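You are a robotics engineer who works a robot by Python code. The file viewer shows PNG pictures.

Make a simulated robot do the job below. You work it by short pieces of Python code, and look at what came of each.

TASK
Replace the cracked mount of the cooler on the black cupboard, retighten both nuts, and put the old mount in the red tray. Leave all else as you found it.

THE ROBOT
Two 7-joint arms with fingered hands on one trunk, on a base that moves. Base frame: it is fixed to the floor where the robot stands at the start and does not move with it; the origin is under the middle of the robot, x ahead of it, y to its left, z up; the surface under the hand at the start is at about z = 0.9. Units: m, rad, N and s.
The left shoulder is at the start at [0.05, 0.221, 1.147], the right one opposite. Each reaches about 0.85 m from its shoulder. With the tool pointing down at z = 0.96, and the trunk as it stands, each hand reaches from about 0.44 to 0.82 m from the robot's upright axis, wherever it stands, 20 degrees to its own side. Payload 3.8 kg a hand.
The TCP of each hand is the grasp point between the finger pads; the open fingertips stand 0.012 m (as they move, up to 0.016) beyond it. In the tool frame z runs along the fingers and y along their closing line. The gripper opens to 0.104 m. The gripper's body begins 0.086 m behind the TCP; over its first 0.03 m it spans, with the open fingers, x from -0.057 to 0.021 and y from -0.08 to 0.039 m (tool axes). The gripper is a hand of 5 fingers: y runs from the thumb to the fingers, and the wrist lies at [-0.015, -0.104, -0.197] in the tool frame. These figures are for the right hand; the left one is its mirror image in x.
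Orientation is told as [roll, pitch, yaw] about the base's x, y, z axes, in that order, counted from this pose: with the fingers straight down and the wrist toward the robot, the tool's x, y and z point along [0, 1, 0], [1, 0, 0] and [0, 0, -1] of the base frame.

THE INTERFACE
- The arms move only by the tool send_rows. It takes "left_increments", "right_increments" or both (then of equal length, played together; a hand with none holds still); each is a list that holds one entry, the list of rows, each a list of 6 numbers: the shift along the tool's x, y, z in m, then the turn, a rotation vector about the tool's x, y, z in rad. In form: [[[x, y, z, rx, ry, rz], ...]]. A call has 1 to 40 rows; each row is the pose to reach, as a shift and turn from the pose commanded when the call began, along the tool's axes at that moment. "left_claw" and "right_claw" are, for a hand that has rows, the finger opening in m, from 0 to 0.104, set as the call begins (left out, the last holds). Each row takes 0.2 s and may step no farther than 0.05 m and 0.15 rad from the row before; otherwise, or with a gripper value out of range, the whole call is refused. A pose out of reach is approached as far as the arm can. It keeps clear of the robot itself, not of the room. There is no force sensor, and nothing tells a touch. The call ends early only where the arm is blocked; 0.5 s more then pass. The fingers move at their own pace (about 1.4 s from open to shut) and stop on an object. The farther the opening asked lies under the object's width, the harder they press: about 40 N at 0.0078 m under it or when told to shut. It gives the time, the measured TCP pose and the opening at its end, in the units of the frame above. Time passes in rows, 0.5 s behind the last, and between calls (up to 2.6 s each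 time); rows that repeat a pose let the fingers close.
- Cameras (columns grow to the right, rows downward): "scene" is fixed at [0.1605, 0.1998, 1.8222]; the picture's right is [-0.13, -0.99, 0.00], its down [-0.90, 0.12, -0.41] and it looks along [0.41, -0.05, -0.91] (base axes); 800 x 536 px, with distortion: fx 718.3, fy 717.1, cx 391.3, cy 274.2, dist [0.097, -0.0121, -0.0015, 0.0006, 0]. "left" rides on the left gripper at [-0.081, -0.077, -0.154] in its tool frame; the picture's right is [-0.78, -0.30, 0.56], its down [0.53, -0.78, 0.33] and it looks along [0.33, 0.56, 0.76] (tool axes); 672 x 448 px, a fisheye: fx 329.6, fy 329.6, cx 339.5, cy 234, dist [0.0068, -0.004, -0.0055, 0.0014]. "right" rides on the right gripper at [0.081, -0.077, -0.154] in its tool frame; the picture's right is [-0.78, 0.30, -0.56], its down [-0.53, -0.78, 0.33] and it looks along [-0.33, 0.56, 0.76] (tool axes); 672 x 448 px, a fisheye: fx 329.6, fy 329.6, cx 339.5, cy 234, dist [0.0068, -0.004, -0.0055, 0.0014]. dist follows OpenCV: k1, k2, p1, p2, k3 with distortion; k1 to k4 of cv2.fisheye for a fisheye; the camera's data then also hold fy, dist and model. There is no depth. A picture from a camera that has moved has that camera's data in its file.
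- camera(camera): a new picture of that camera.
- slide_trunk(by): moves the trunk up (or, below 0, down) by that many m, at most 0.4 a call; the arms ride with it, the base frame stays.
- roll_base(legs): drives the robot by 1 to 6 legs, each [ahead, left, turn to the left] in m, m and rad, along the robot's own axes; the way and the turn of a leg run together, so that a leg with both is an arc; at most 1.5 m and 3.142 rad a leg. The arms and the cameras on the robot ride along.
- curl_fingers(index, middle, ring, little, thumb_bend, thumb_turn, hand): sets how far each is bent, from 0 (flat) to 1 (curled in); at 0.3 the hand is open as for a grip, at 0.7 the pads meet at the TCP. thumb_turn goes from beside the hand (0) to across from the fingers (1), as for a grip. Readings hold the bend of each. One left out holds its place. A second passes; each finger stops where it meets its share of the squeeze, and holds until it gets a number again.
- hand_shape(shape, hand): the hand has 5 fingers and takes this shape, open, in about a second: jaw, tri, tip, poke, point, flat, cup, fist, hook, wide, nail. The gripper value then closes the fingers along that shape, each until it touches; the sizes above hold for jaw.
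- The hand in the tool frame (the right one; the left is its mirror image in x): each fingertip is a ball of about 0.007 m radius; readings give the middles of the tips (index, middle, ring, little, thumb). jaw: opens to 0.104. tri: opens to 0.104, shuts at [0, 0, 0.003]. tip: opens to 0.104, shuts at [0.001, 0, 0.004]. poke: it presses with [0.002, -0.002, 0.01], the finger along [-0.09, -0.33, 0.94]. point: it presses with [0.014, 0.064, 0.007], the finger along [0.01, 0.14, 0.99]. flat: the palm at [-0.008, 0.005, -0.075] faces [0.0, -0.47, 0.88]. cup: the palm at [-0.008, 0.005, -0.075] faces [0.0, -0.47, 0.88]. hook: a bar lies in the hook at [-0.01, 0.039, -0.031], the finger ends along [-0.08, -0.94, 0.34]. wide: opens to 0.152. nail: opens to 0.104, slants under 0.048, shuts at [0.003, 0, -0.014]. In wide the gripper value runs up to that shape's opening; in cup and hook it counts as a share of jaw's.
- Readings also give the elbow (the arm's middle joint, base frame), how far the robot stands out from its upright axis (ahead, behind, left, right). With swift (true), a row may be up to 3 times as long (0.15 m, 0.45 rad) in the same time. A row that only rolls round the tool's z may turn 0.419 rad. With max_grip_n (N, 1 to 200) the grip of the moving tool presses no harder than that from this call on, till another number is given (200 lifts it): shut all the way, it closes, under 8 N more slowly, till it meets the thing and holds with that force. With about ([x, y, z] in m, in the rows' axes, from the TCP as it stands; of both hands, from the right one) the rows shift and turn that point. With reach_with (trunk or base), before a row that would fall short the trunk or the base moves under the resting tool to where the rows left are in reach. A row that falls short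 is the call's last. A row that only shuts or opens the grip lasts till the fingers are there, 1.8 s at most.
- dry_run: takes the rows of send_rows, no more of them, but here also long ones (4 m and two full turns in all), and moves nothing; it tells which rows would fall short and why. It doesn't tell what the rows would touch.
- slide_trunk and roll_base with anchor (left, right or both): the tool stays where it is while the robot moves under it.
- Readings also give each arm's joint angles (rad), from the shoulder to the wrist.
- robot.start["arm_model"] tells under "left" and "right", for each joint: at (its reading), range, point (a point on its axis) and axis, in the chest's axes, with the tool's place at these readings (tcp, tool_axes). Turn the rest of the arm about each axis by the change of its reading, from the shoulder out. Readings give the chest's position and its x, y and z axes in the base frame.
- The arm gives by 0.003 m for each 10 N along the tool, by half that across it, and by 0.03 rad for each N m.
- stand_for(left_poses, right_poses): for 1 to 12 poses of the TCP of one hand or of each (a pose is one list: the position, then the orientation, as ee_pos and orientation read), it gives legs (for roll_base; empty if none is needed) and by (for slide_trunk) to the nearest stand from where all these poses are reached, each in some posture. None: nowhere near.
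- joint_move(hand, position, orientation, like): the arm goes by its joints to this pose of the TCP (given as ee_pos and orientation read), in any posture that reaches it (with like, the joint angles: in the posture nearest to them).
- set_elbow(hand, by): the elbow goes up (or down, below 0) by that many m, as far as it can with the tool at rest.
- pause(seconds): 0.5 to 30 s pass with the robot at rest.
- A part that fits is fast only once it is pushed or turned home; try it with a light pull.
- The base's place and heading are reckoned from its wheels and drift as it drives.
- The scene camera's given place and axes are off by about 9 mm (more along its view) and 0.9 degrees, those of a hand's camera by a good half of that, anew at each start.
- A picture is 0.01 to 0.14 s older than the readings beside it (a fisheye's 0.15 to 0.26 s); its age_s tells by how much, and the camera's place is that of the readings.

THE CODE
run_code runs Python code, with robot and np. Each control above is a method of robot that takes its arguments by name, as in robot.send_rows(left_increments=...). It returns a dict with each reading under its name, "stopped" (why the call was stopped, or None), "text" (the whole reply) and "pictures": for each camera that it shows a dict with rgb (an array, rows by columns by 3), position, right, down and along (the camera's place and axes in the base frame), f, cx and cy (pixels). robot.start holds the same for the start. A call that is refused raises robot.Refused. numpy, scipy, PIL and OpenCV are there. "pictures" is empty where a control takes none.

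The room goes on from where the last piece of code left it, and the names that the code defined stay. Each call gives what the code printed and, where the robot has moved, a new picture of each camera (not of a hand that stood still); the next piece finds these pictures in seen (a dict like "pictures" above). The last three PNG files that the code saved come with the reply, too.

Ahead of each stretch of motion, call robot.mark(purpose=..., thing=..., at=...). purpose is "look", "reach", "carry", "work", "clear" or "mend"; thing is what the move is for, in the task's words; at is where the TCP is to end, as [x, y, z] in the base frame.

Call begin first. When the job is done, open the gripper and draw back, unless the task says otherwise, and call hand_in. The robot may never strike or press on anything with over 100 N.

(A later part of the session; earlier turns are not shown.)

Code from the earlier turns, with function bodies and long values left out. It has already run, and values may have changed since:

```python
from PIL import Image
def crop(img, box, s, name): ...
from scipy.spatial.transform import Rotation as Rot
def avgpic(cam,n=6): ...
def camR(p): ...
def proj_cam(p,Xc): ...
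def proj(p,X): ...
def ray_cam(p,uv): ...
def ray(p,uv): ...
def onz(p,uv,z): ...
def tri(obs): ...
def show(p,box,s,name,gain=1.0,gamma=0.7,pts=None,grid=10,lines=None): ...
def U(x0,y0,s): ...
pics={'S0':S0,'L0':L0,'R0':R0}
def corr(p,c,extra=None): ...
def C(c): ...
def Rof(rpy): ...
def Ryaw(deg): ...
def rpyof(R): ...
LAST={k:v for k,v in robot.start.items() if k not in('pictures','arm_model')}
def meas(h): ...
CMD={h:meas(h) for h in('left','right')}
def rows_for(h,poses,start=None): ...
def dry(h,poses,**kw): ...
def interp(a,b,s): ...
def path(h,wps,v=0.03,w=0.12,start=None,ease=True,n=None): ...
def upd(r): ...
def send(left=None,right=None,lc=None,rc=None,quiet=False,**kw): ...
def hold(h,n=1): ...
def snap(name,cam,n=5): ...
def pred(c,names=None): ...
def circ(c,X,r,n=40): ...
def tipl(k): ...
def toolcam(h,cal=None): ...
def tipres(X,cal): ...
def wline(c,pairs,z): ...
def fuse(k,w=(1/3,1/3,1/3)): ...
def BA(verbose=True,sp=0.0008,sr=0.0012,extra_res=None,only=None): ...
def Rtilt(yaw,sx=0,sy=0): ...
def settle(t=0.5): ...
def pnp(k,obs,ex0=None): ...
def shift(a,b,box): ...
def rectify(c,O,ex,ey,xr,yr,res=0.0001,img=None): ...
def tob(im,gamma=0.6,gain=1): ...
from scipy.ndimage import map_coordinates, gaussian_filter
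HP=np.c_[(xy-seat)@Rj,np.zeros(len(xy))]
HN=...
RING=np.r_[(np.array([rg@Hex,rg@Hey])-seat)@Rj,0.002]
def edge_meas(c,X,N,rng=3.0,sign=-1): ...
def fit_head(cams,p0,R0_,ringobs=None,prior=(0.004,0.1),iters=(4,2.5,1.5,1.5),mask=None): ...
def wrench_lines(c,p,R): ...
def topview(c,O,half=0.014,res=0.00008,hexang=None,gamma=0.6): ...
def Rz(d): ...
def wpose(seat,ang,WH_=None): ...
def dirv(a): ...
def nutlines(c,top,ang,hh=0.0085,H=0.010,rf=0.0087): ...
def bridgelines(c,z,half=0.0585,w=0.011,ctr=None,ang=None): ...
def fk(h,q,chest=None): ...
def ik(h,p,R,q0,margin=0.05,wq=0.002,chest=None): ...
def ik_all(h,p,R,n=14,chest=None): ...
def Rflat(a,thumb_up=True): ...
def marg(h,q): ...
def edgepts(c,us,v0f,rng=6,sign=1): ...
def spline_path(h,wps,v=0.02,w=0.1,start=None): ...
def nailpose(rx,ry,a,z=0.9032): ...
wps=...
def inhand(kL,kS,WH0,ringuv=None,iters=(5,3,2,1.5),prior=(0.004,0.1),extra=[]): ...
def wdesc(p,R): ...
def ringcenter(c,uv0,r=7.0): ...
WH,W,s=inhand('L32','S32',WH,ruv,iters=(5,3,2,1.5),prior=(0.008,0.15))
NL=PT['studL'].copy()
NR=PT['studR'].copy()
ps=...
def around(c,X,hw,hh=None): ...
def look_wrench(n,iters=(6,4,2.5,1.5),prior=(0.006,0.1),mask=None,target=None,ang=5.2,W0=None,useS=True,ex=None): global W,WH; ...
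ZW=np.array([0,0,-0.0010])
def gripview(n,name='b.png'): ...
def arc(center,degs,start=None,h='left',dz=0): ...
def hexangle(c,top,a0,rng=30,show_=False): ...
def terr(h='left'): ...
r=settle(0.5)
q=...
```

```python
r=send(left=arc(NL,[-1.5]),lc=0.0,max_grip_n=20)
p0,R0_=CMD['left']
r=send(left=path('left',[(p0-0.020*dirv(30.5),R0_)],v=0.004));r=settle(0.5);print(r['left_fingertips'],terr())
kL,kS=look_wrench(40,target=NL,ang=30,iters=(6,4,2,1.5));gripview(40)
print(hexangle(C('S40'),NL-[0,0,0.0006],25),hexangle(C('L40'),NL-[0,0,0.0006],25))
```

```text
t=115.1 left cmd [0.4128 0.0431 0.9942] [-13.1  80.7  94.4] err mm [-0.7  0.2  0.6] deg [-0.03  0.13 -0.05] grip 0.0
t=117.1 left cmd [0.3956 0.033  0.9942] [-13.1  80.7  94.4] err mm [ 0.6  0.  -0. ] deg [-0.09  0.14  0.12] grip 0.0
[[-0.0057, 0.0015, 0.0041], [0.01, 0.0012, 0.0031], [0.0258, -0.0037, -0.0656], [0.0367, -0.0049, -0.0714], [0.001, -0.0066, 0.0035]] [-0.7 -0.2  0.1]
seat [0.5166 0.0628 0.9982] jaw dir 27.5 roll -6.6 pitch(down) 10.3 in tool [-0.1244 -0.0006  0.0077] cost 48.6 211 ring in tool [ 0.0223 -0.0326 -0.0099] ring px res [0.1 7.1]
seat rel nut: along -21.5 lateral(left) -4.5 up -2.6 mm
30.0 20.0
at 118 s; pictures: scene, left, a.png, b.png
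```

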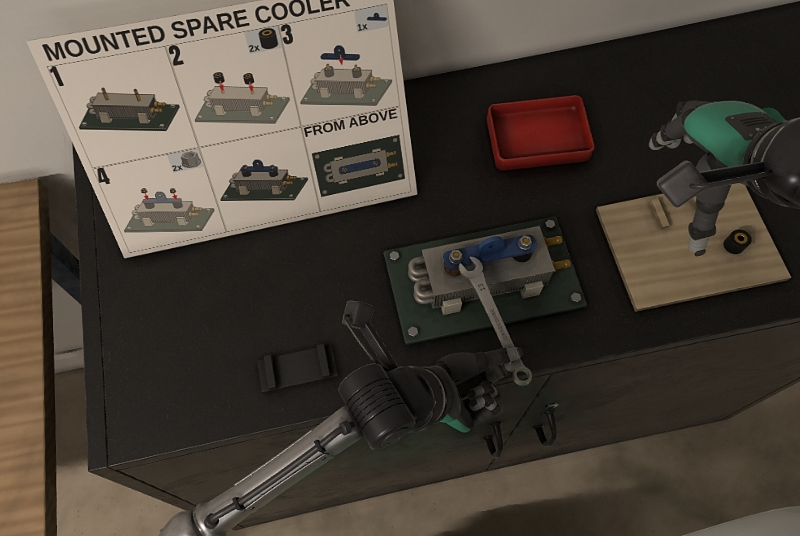

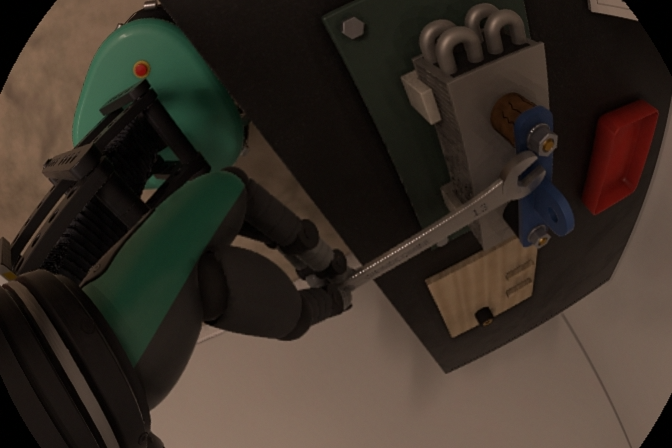

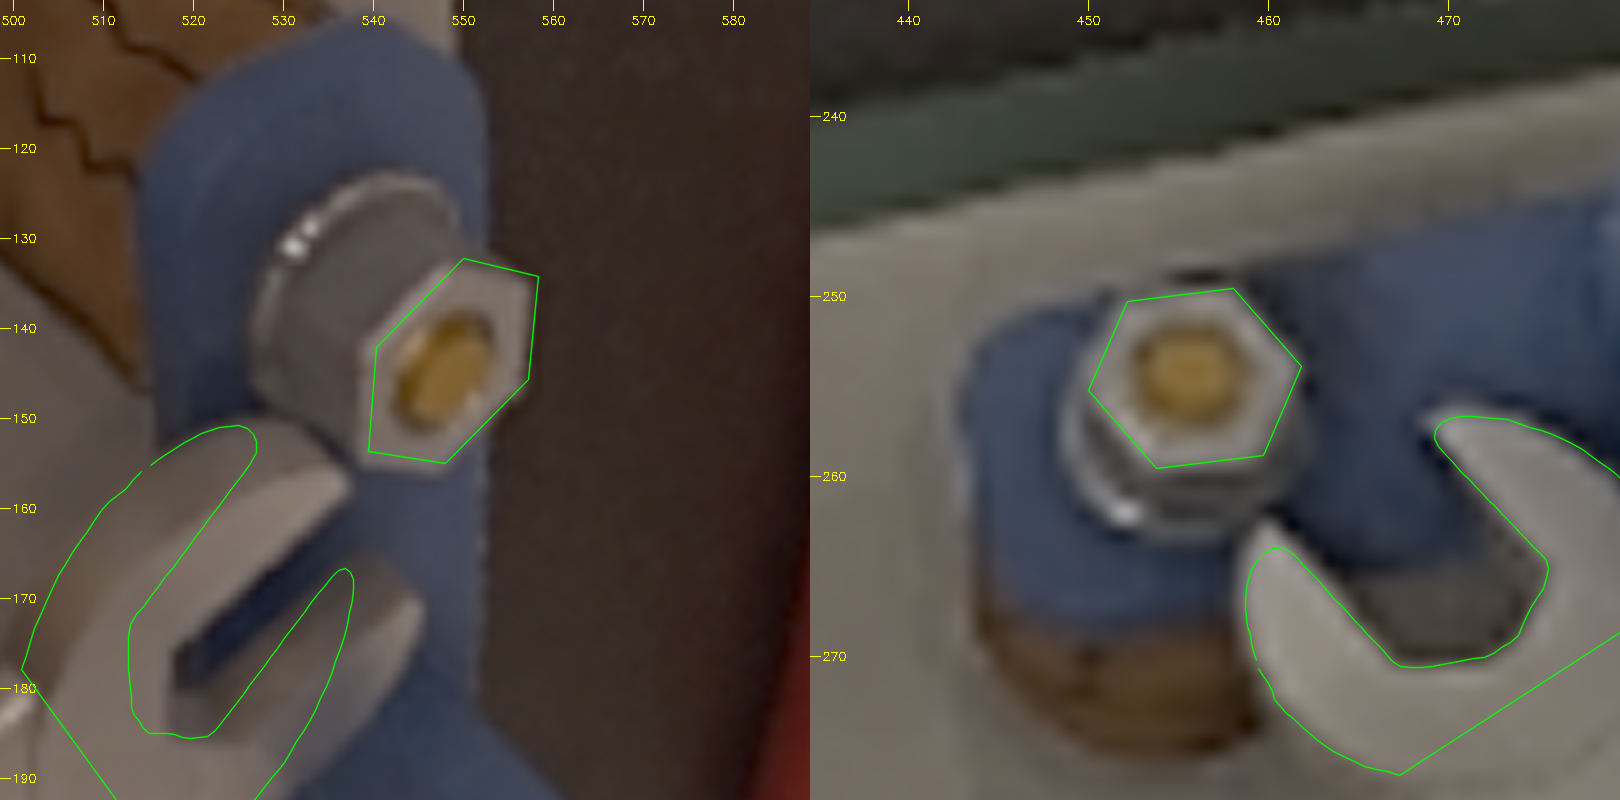

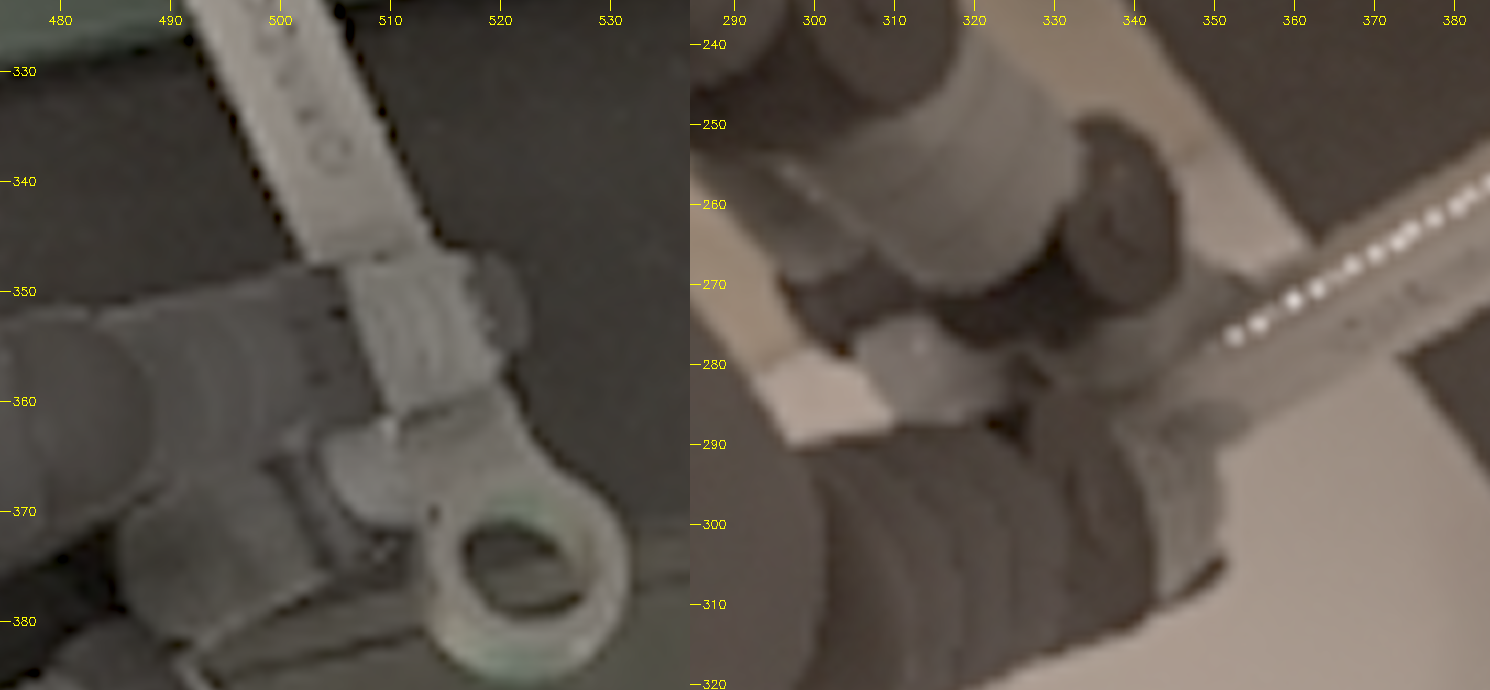

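```python
def edge_score(c,g,p,R):
    X=p+HP@R.T;N=HN@R.T;d=0.0007 if c['model']=='fisheye' else 0.0009
    ui=proj(c,X-d*N);uo=proj(c,X+d*N)
    df=map_coordinates(g,ui.T[::-1],order=1)-map_coordinates(g,uo.T[::-1],order=1)
    return np.mean(np.tanh(df/10))
def coarse(cL,cS,p0,R0_,piv,rng=5):
    gL=gaussian_filter(cL['f32'].mean(2),0.7);gS=gaussian_filter(cS['f32'].mean(2),0.5)
    sl=lambda c:{k:v for k,v in c.items() if k not in('rgb','f32')};a,b=sl(cL),sl(cS)
    u=(p0-piv)/np.linalg.norm(p0-piv);v=np.cross([0,0,1],u);res=[]
    def mk(yw,pt,rl,dl):
        Q=Rz(yw)@Rot.from_rotvec(v*np.radians(pt)).as_matrix();Qr=Rot.from_rotvec(Q@u*np.radians(rl)).as_matrix()
        pc=piv+Q@(p0-piv)+dl*u
        return pc,Qr@Q@R0_
    for yw in np.arange(-rng,rng+.1,0.4):
        for pt in np.arange(-rng,rng+.1,0.4):
            for rl in(-9,0,9):
                p,R=mk(yw,pt,rl,0);res.append((edge_score(a,gL,p,R)+edge_score(b,gS,p,R),yw,pt,rl))
    res.sort(reverse=True);out=[]
    from scipy.optimize import minimize
    for sc,yw,pt,rl in res[:4]:
        f=lambda x:-(edge_score(a,gL,*mk(x[0],x[1],x[2]*8,x[3]*0.002))+edge_score(b,gS,*mk(x[0],x[1],x[2]*8,x[3]*0.002)))
        x0=np.array([yw,pt,rl/8,0]);m=minimize(f,x0,method='Nelder-Mead',options=dict(initial_simplex=np.vstack([x0,x0+0.3*np.eye(4)]),xatol=0.02,fatol=1e-3))
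        out.append((m.fun,m.x))
    fb,x=min(out,key=lambda t:t[0]);return mk(x[0],x[1],x[2]*8,x[3]*0.002)+(-fb,)
WHREF=None
def look_wrench(n,target=None,ang=5.2,resnap=True,rng=4,**kw):
    global WH,W
    kL,kS=f'L{n}',f'S{n}'
    if resnap: snap(kL,'left',5);fuse(kL);snap(kS,'scene',5)
    pm,Rm=CMD['left']
    p0,R0_,sc=coarse(C(kL),C(kS),pm+Rm@WHREF[0],Rm@WHREF[1],pm,rng)
    ruv=np.array(ringcenter(C(kS),proj(C(kS),pm+Rm@(WHREF[0]+WHREF[1]@RING))[0]+[0,1.0],r=7.6))-[0,1.0]
    p,R,s=fit_head([C(kL),C(kS)],p0,R0_,ringobs=[(C(kS),ruv)],iters=(2,1.5,1.5),prior=(0.003,0.06))
    W=(p,R);WH=(Rm.T@(p-pm),Rm.T@R)
    print(wdesc(*W),'in tool',np.round(WH[0],4),'score',round(sc,2),'cost',round(s.cost,1),'ring in tool',np.round(WH[0]+WH[1]@RING,4),'res',np.round(ruv-proj(C(kS),p+R@RING)[0],1))
    if target is not None:
        d=p-target;print('seat rel nut: along %.1f lateral(left) %.1f up %.1f mm'%(d@dirv(ang)*1e3,d@dirv(ang+90)*1e3,d[2]*1e3))
        ctr=(target+p)/2 if np.linalg.norm(d)<0.035 else p
        c=C(kL);a=show(c,around(c,ctr,45,45),9,None,lines=wrench_lines(c,*W)+nutlines(c,target-[0,0,0.0006],ang,H=0.009)[:1],gamma=0.6)
        c=C(kS);b=show(c,around(c,ctr,22.5,22.5),18,None,lines=wrench_lines(c,*W)+nutlines(c,target-[0,0,0.0006],ang,H=0.009)[:1])
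        Image.fromarray(np.hstack([a[:800],b[:800]])).save('a.png')
    return kL,kS
# nominal in-hand pose: the one measured at picture 34
pm,Rm=pics['L34']['cmd'];WHREF=(np.array([-0.1248,-0.0015,0.0029]),Rm.T@Rz(5.0))
kL,kS=look_wrench(40,target=NL,ang=29,resnap=False)
```

```text
seat [0.5166 0.0647 1.0031] jaw dir 29.3 roll 2.1 pitch(down) -1.4 in tool [-0.1252 -0.0051  0.0051] score 1.74 cost 55.7 ring in tool [ 0.0257 -0.0077 -0.0024] res [-0.  -0.2]
seat rel nut: along -20.4 lateral(left) -3.1 up 2.2 mm
at 118 s; pictures: a.png
```

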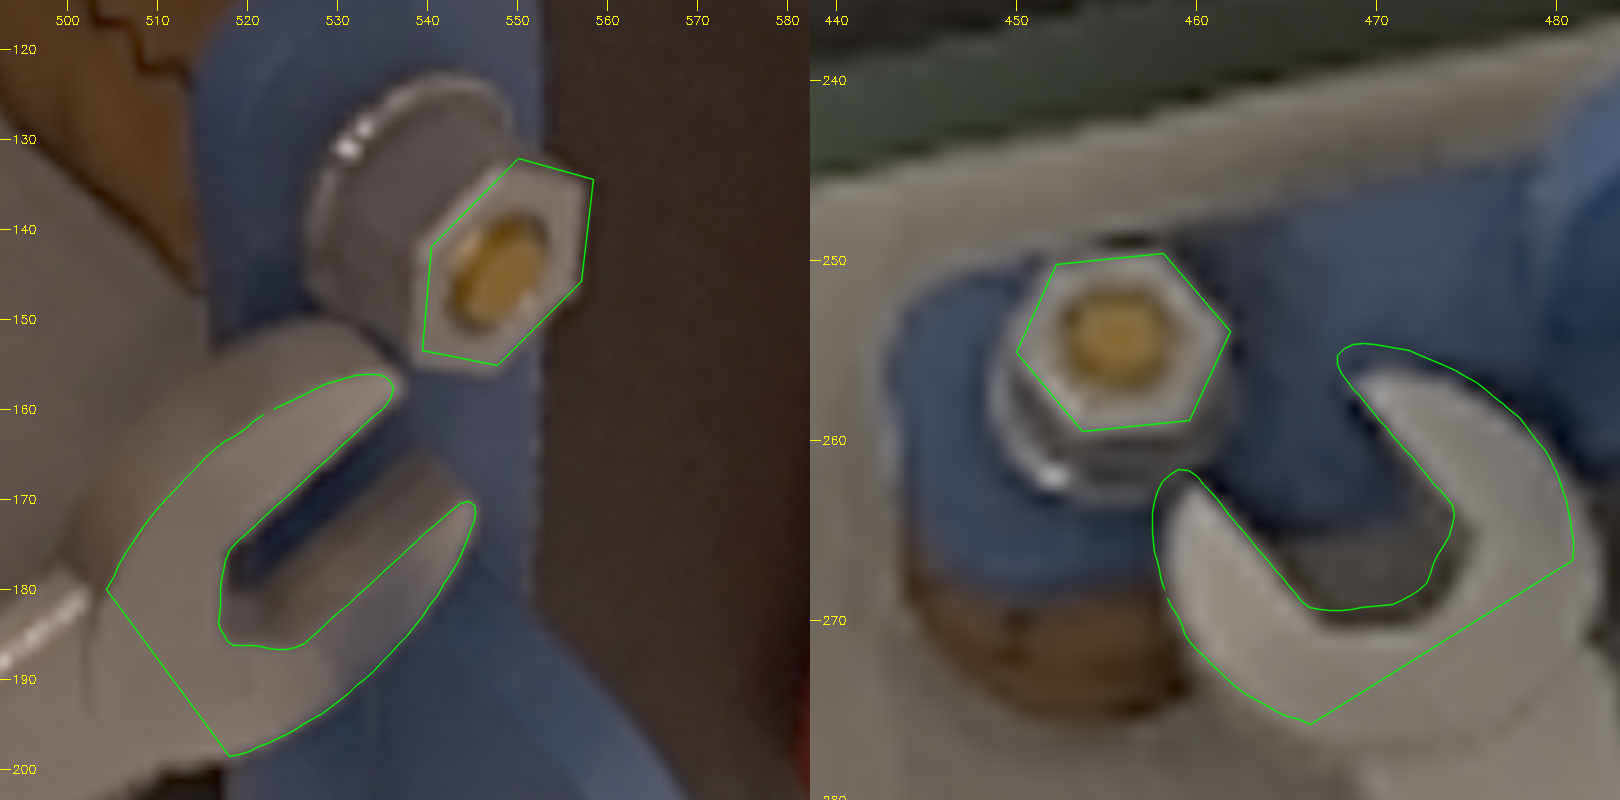

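```python
snap('S41','scene',5);snap('L41','left',5);fuse('L41');snap('R41','right',5);fuse('R41')
show(C('S41'),(0,0,800,536),1.6,'a.png',grid=50)
show(C('L41'),(0,0,672,448),1.8,'b.png',grid=50)
show(C('R41'),(0,0,672,448),1.8,'c.png',grid=50)
print(LAST['text'])
```

```text
t: 117.6
left_ee_pos: [0.3963, 0.0331, 0.9944]
left_orientation: [-0.215, 1.41, 1.662]
left_grip_width: 0.0
left_shape: tri
left_bend: [0.7, 0.71, 1.0, 1.0, 0.7, 1.0]
left_fingertips: [[-0.0057, 0.0015, 0.0041], [0.01, 0.0012, 0.0031], [0.0258, -0.0037, -0.0656], [0.0367, -0.0049, -0.0714], [0.001, -0.0066, 0.0035]]
left_joint angles: [0.88, 1.126, -0.784, 2.424, 1.435, -1.052, 2.986]
left_elbow: [0.1611, 0.4779, 1.0512]
right_ee_pos: [0.4824, -0.1191, 1.1964]
right_orientation: [-0.001, 0.002, 0.001]
right_grip_width: 0.1036
right_shape: jaw
right_bend: [0.3, 0.3, 0.3, 0.3, 0.3, 0.97]
right_fingertips: [[0.0061, 0.058, 0.0031], [-0.0104, 0.0586, 0.004], [-0.0286, 0.0588, -0.0001], [-0.0429, 0.0563, -0.0193], [0.0004, -0.0592, 0.0015]]
right_joint angles: [1.878, 0.686, -1.009, 1.862, -1.868, 1.895, -2.119]
right_elbow: [0.2857, -0.3872, 1.2042]
trunk travel left (down, up): [-0.225, 0.231]
robot x, y, heading: [-0.0018, -0.0042, -0.003]
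stands out: [0.559, 0.316, 0.548, 0.463]
chest position: [0.0105, 0.0003, 1.1521]
chest axes: [[0.9901, 0.0, -0.1401], [0.0, 1.0, 0.0], [0.1401, 0.0, 0.9901]]
at 118 s; pictures: a.png, b.png, c.png
```

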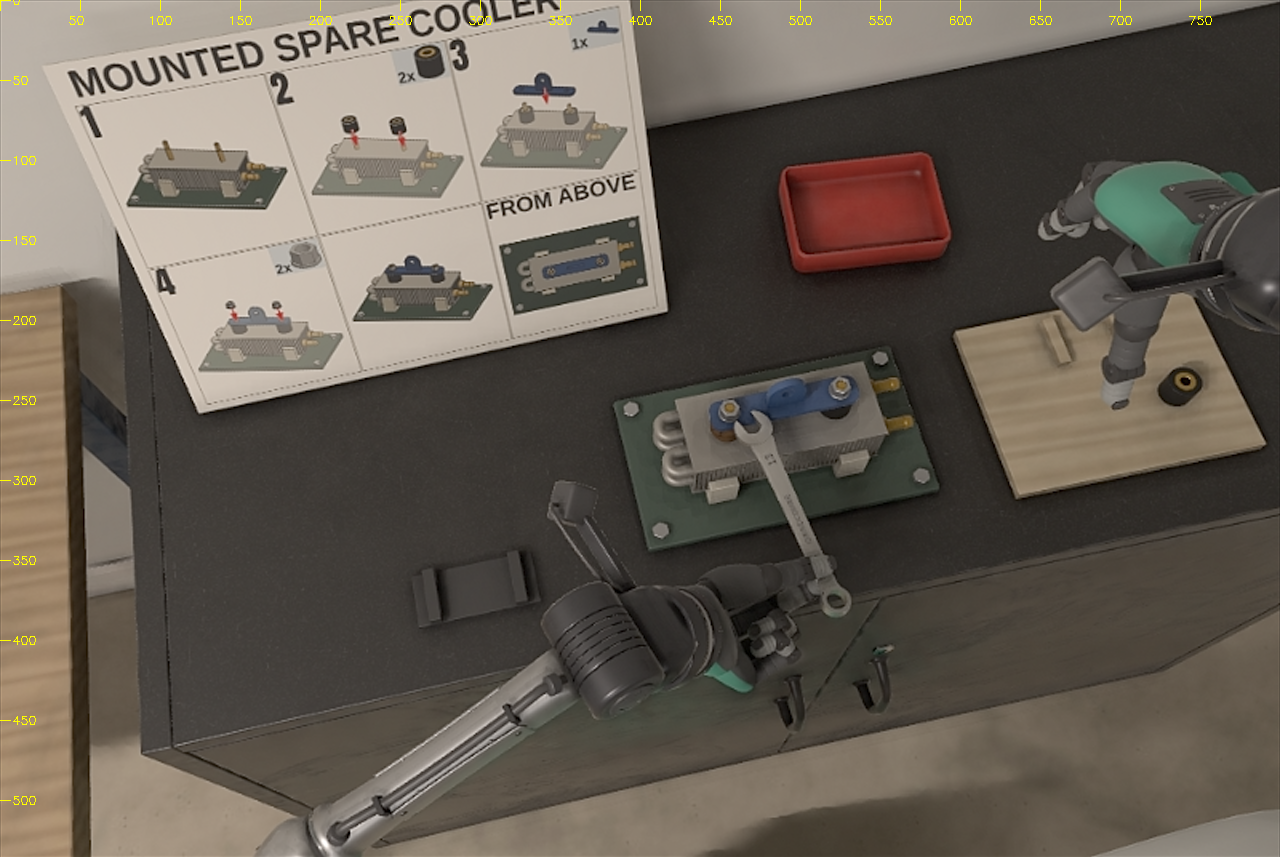

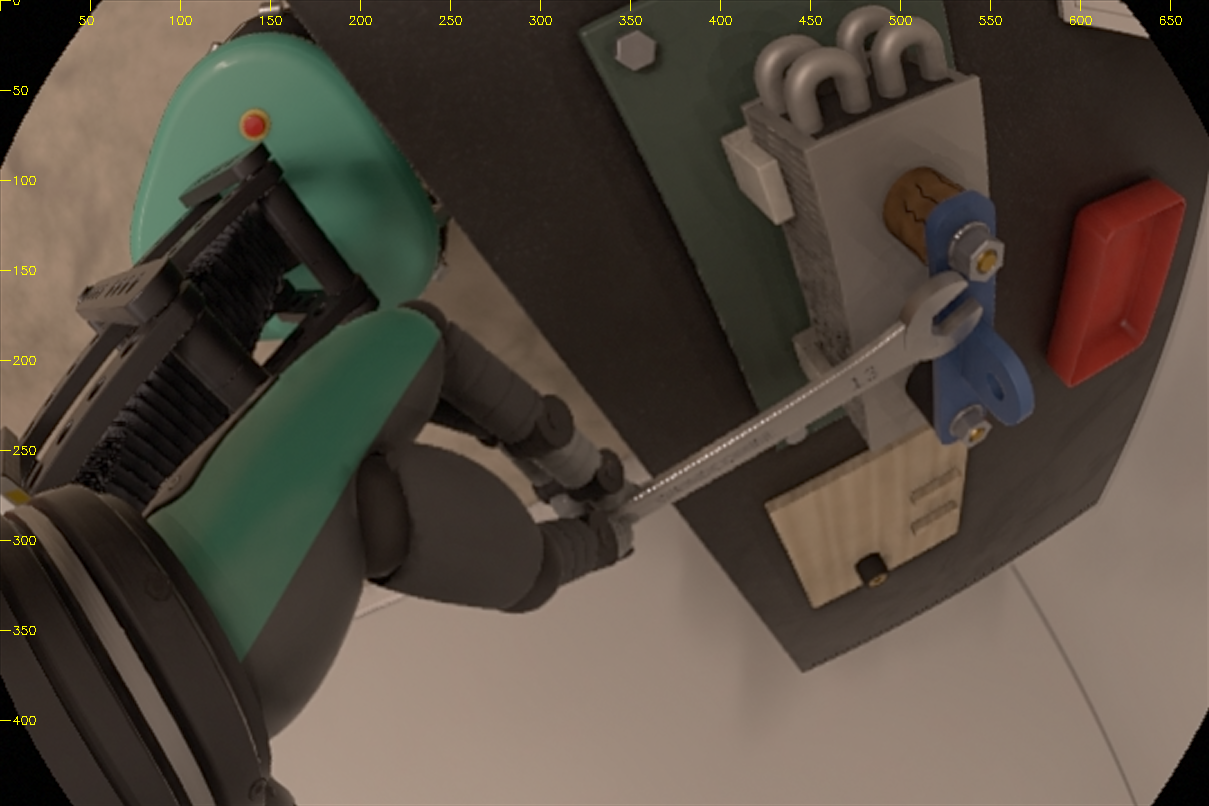

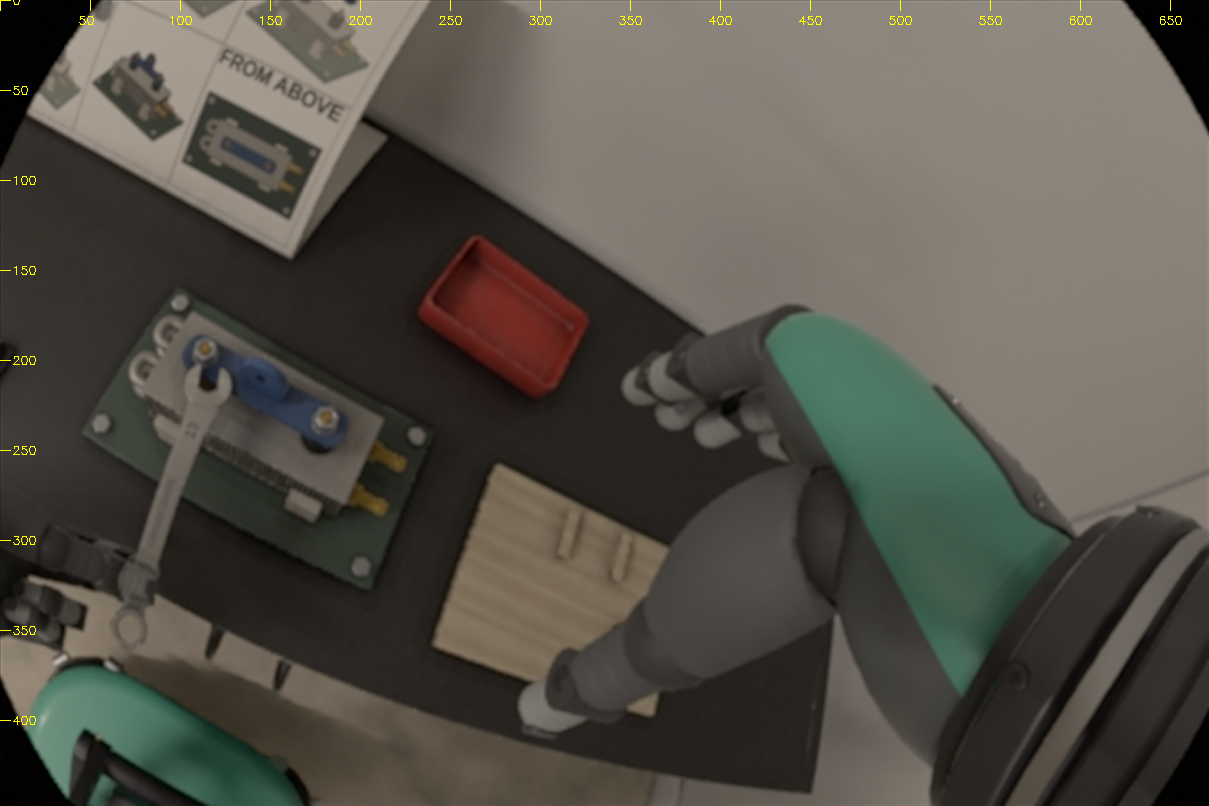

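```python
print(ZW,NL,NR)
kL,kS=look_wrench(42,target=NL,ang=29)
s0=W[0]
def seatR(d,dz=0): return np.r_[(NR-d*dirv(5.2))[:2],ZW+dz]
wps=[wpose(np.r_[(NL-0.034*dirv(35))[:2],ZW+0.002],24),wpose(np.r_[((NL+NR)/2-0.030*dirv(5.2))[:2],ZW+0.002],15),wpose(seatR(0.027,0.001)+0.004*dirv(95.2),6),wpose(seatR(0.019),5.2)]
ps=spline_path('left',wps,v=0.012,w=0.05)
print(len(ps));print(dry('left',ps)['text'])
pe=wpose(seatR(0),5.2)
print(dry('left',[wps[-1],pe]+arc(NR,[5,10,15,20,25,30,35],start=pe))['text'])
q=np.array(LAST['left_joint angles'])
for p,R in [wps[-1],pe]+arc(NR,[10,20,25,30],start=pe):
    r_=ik('left',p,R,q);print(np.round(p,3),r_)
```

```text
[ 0.     0.    -0.001] [0.53297075 0.07740272 1.00081123] [ 0.54136679 -0.01194197  1.00072227]
seat [0.5166 0.0648 1.0031] jaw dir 29.3 roll 2.2 pitch(down) -1.4 in tool [-0.1252 -0.0051  0.0051] score 1.74 cost 56.2 ring in tool [ 0.0257 -0.0078 -0.0024] res [-0.  -0.2]
seat rel nut: along -20.4 lateral(left) -3.1 up 2.3 mm
Traceback (most recent call last):
  File "code79", line 5, in <module>
    wps=[wpose(np.r_[(NL-0.034*dirv(35))[:2],ZW+0.002],24),wpose(np.r_[((NL+NR)/2-0.030*dirv(5.2))[:2],ZW+0.002],15),wpose(seatR(0.027,0.001)+0.004*dirv(95.2),6),wpose(seatR(0.019),5.2)]
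         ~~~~~^^^^^^^^^^^^^^^^^^^^^^^^^^^^^^^^^^^^^^^^^^^^
  File "code46", line 7, in wpose
    return np.array(seat)-R@ph,R
           ~~~~~~~~~~~~~~^~~~~
ValueError: operands could not be broadcast together with shapes (5,) (3,)
at 118 s; pictures: a.png
```

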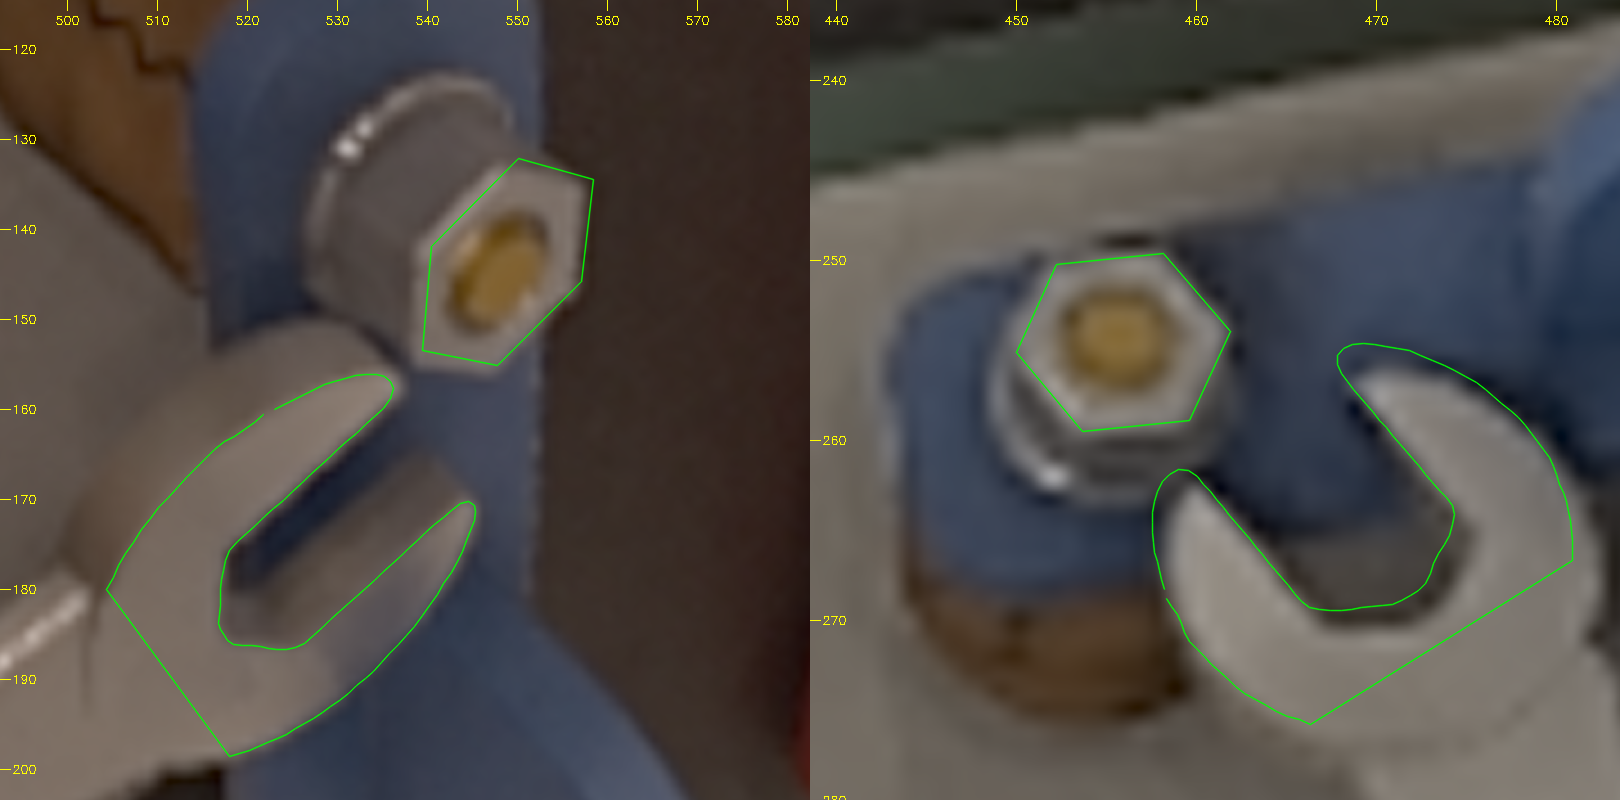

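```python
Z=np.array([0,0,1.])
def seatR(d,dz=0,ang=5.2): return NR+ZW-d*dirv(ang)+Z*dz
wps=[wpose(NL+ZW-0.034*dirv(38)+Z*0.003,25),wpose((NL+NR)/2+ZW-0.031*dirv(5.2)+Z*0.002,15),wpose(seatR(0.028,0.001)+0.004*dirv(95.2),6),wpose(seatR(0.019),5.2)]
ps=spline_path('left',wps,v=0.012,w=0.05)
print(len(ps));print(dry('left',ps)['text'])
pe=wpose(seatR(0),5.2)
print(dry('left',[wps[-1],pe]+arc(NR,[5,10,15,20,25,30,35],start=pe))['text'])
q=np.array(LAST['left_joint angles'])
for p,R in [wps[-1],pe]+arc(NR,[10,20,25,30],start=pe):
    r_=ik('left',p,R,q);print(np.round(p,3),r_)
for p,R in ps: print(np.round(p+R@WH[0],4))
```

```text
12
every row is in reach
left fingertips at the last pose, as now bent (base frame): [[0.404, 0.003, 0.993], [0.389, 0.006, 0.993], [0.382, 0.075, 1.007], [0.371, 0.081, 1.008], [0.398, 0.004, 1.001]]
every row is in reach
left fingertips at the last pose, as now bent (base frame): [[0.436, -0.066, 0.993], [0.421, -0.073, 0.993], [0.376, -0.02, 1.007], [0.364, -0.021, 1.008], [0.43, -0.069, 1.001]]
[0.399 0.007 0.994] (array([ 0.94133773,  0.89262084, -0.79146924,  2.11837428,  1.7375361 ,
       -1.2724155 ,  2.44364317]), np.float64(2.9492111678177216e-05))
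[0.418 0.008 0.994] (array([ 0.96526815,  0.85570336, -0.79467282,  2.04392771,  1.74166419,
       -1.2989245 ,  2.408863  ]), np.float64(3.273939536547439e-05))
[ 0.416 -0.013  0.994] (array([ 0.97226974,  0.86789934, -0.84921919,  2.16489825,  1.57668987,
       -1.1712404 ,  2.68406433]), np.float64(1.995354861846526e-05))
[ 0.418 -0.035  0.994] (array([ 0.80673522,  0.70187991, -0.71741722,  2.25018354,  1.26138474,
       -1.28014229,  2.95197   ]), np.float64(8.879849941843503e-05))
[ 0.421 -0.046  0.994] (array([ 0.59612501,  0.41373944, -0.5346348 ,  2.27765433,  0.9929208 ,
       -1.53324118,  2.95197   ]), np.float64(9.925740539238289e-05))
[ 0.424 -0.056  0.994] (array([ 0.50801014,  0.23019471, -0.50056798,  2.29399205,  0.78175741,
       -1.64956403,  2.95197   ]), np.float64(9.336202840646488e-05))
[0.5149 0.0639 1.0032]
[0.5098 0.0609 1.0034]
[0.5062 0.0563 1.0028]
[0.5062 0.05   1.0027]
[0.5062 0.043  1.0024]
[0.5063 0.0354 1.002 ]
[0.5064 0.0272 1.0017]
[0.5075 0.015  1.0014]
[0.5097 0.0012 1.0012]
[ 0.5129 -0.01    1.0008]
[ 0.5194 -0.013   1.    ]
[ 0.5224 -0.0137  0.9997]
at 118 s; pictures: scene
```

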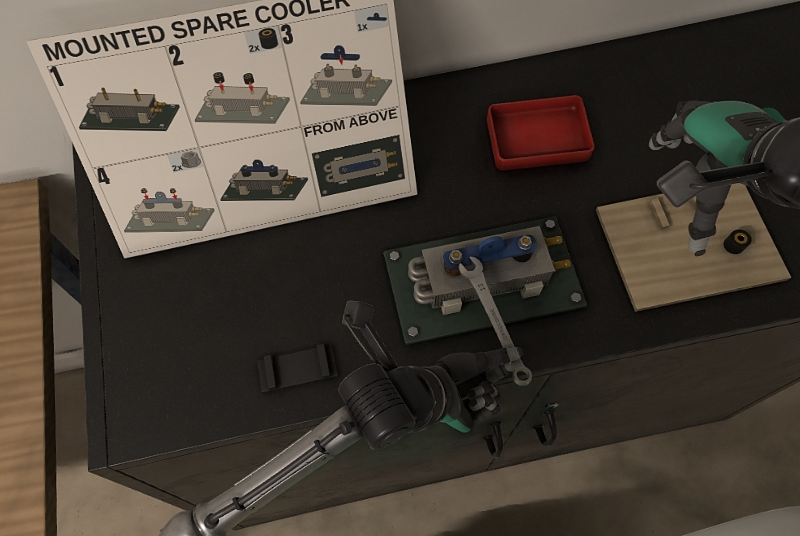

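```python
robot.mark(purpose='carry',thing='spanner to the right nut',at=[float(x) for x in wps[-1][0]])
send(left=ps);settle(0.6)
look_wrench(43,target=NR,ang=5.2)
print(LAST['left_fingertips'],LAST['left_joint angles'])
```

```text
t=120.5 left cmd [0.3988 0.0066 0.994 ] [-4.8 83.  78.5] err mm [-0.5  0.8  1.1] deg [-0.05  0.2  -0.17] grip 0.0
seat [ 0.516 -0.016  0.989] jaw dir 2.5 roll -18.7 pitch(down) 13.4 in tool [-0.119   0.0051  0.0094] score 1.21 cost 80.4 ring in tool [ 0.0265 -0.0315 -0.0094] res [0.1 5.3]
seat rel nut: along -25.6 lateral(left) -1.7 up -11.7 mm
[[-0.01, 0.002, 0.0043], [0.008, 0.0011, 0.0032], [0.0258, -0.0037, -0.0656], [0.0367, -0.0049, -0.0714], [-0.0007, -0.007, 0.0032]] [0.956, 0.908, -0.81, 2.121, 1.756, -1.26, 2.438]
at 121 s; pictures: scene, left, a.png
```

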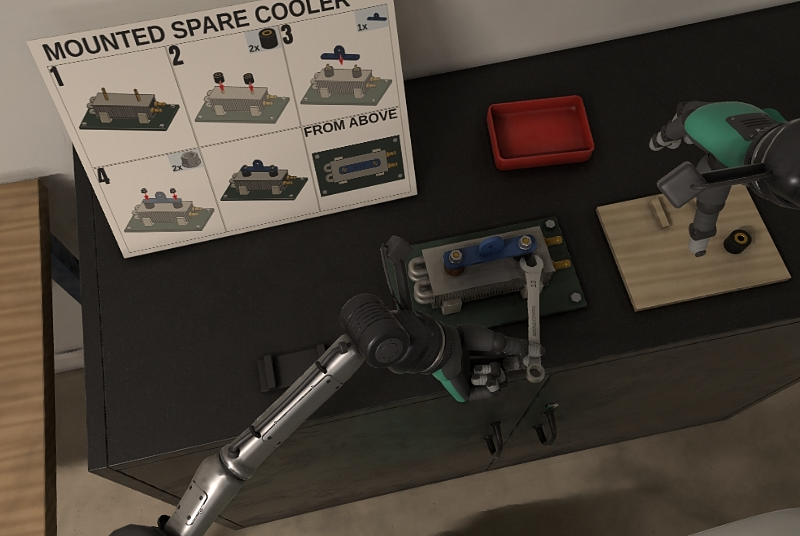

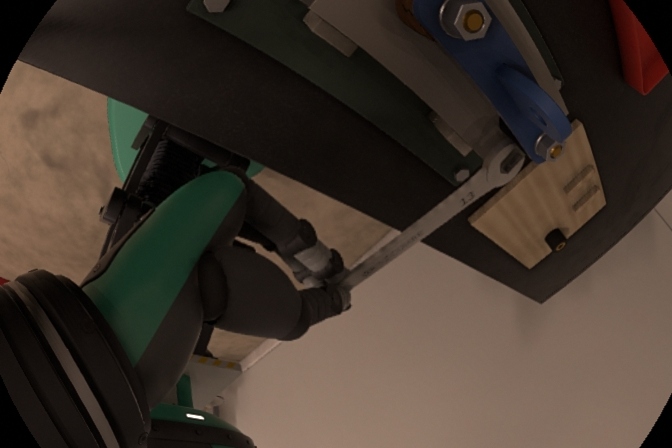

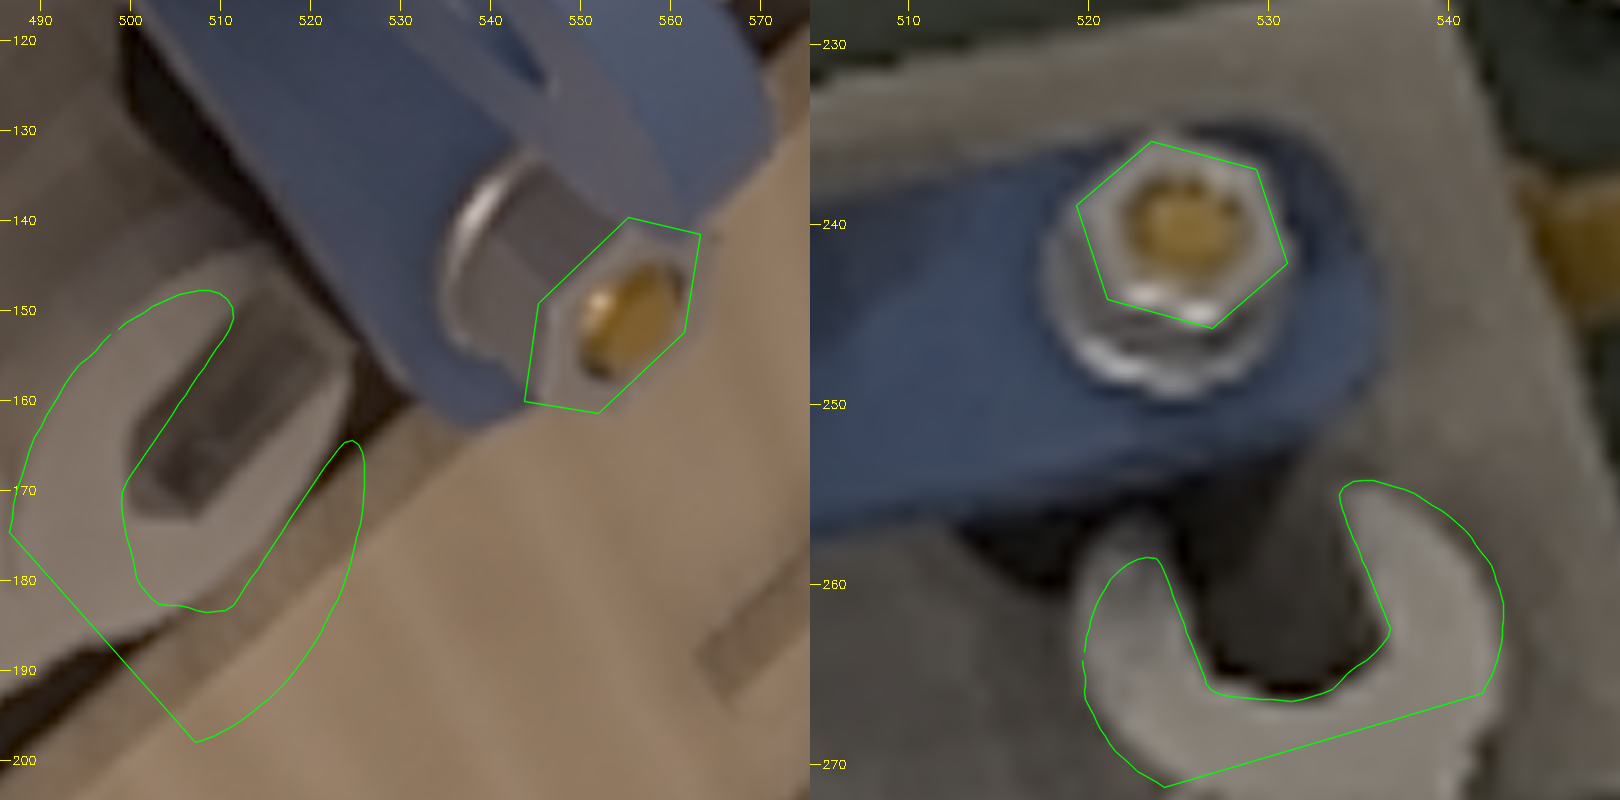

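```python
cL,cS=C('L43'),C('S43')
a=show(cL,(270,200,400,330),6,None,gamma=0.5);b=show(cS,(490,320,568,398),10,None,gamma=0.6)
Image.fromarray(np.hstack([a,b])).save('a.png')
cL,cS=C('L42'),C('S42')
a=show(cL,(270,200,400,330),6,None,gamma=0.5);b=show(cS,(470,320,548,398),10,None,gamma=0.6)
Image.fromarray(np.hstack([a,b])).save('b.png')
```

```text
at 121 s; pictures: a.png, b.png
```

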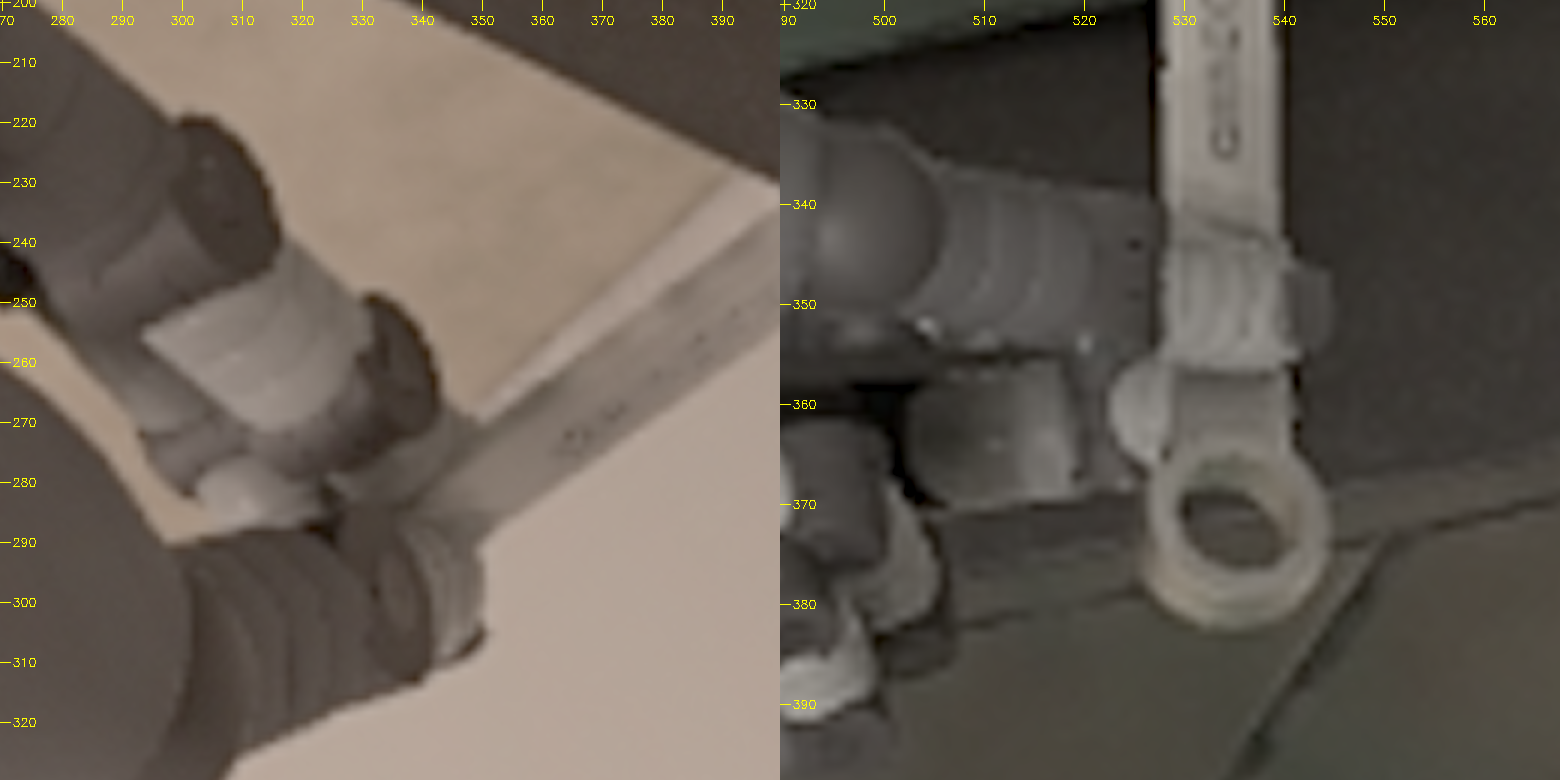

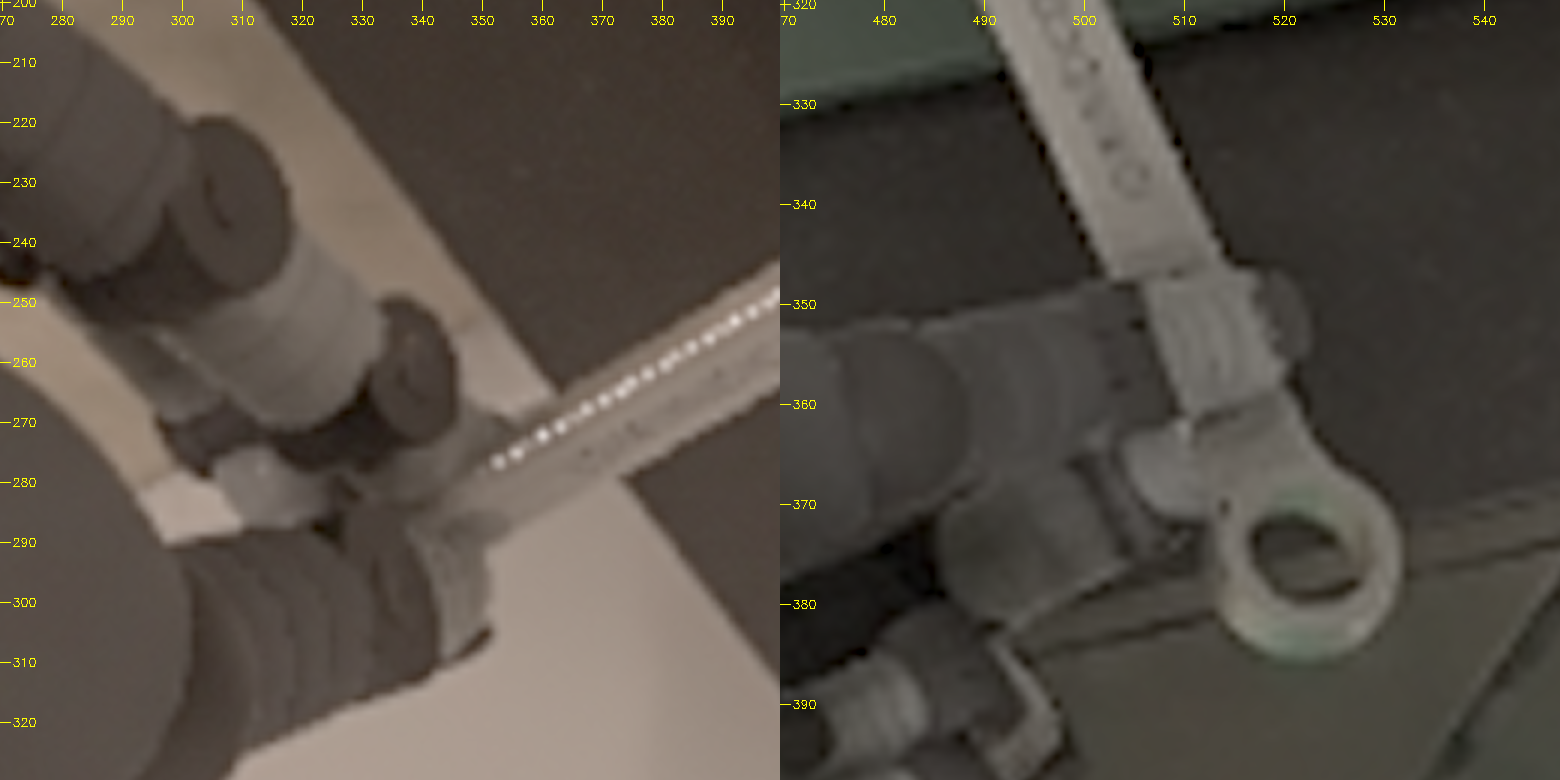

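```python
look_wrench(43,target=NR,ang=5.2,resnap=False,rng=9)
```

```text
seat [ 0.519  -0.0172  0.9837] jaw dir 3.6 roll 1.3 pitch(down) 7.1 in tool [-0.1221  0.0103  0.011 ] score 1.9 cost 22.0 ring in tool [ 0.027  -0.0102 -0.0031] res [ 0.1 -0.4]
seat rel nut: along -22.7 lateral(left) -3.3 up -17.0 mm
at 121 s; pictures: a.png
```

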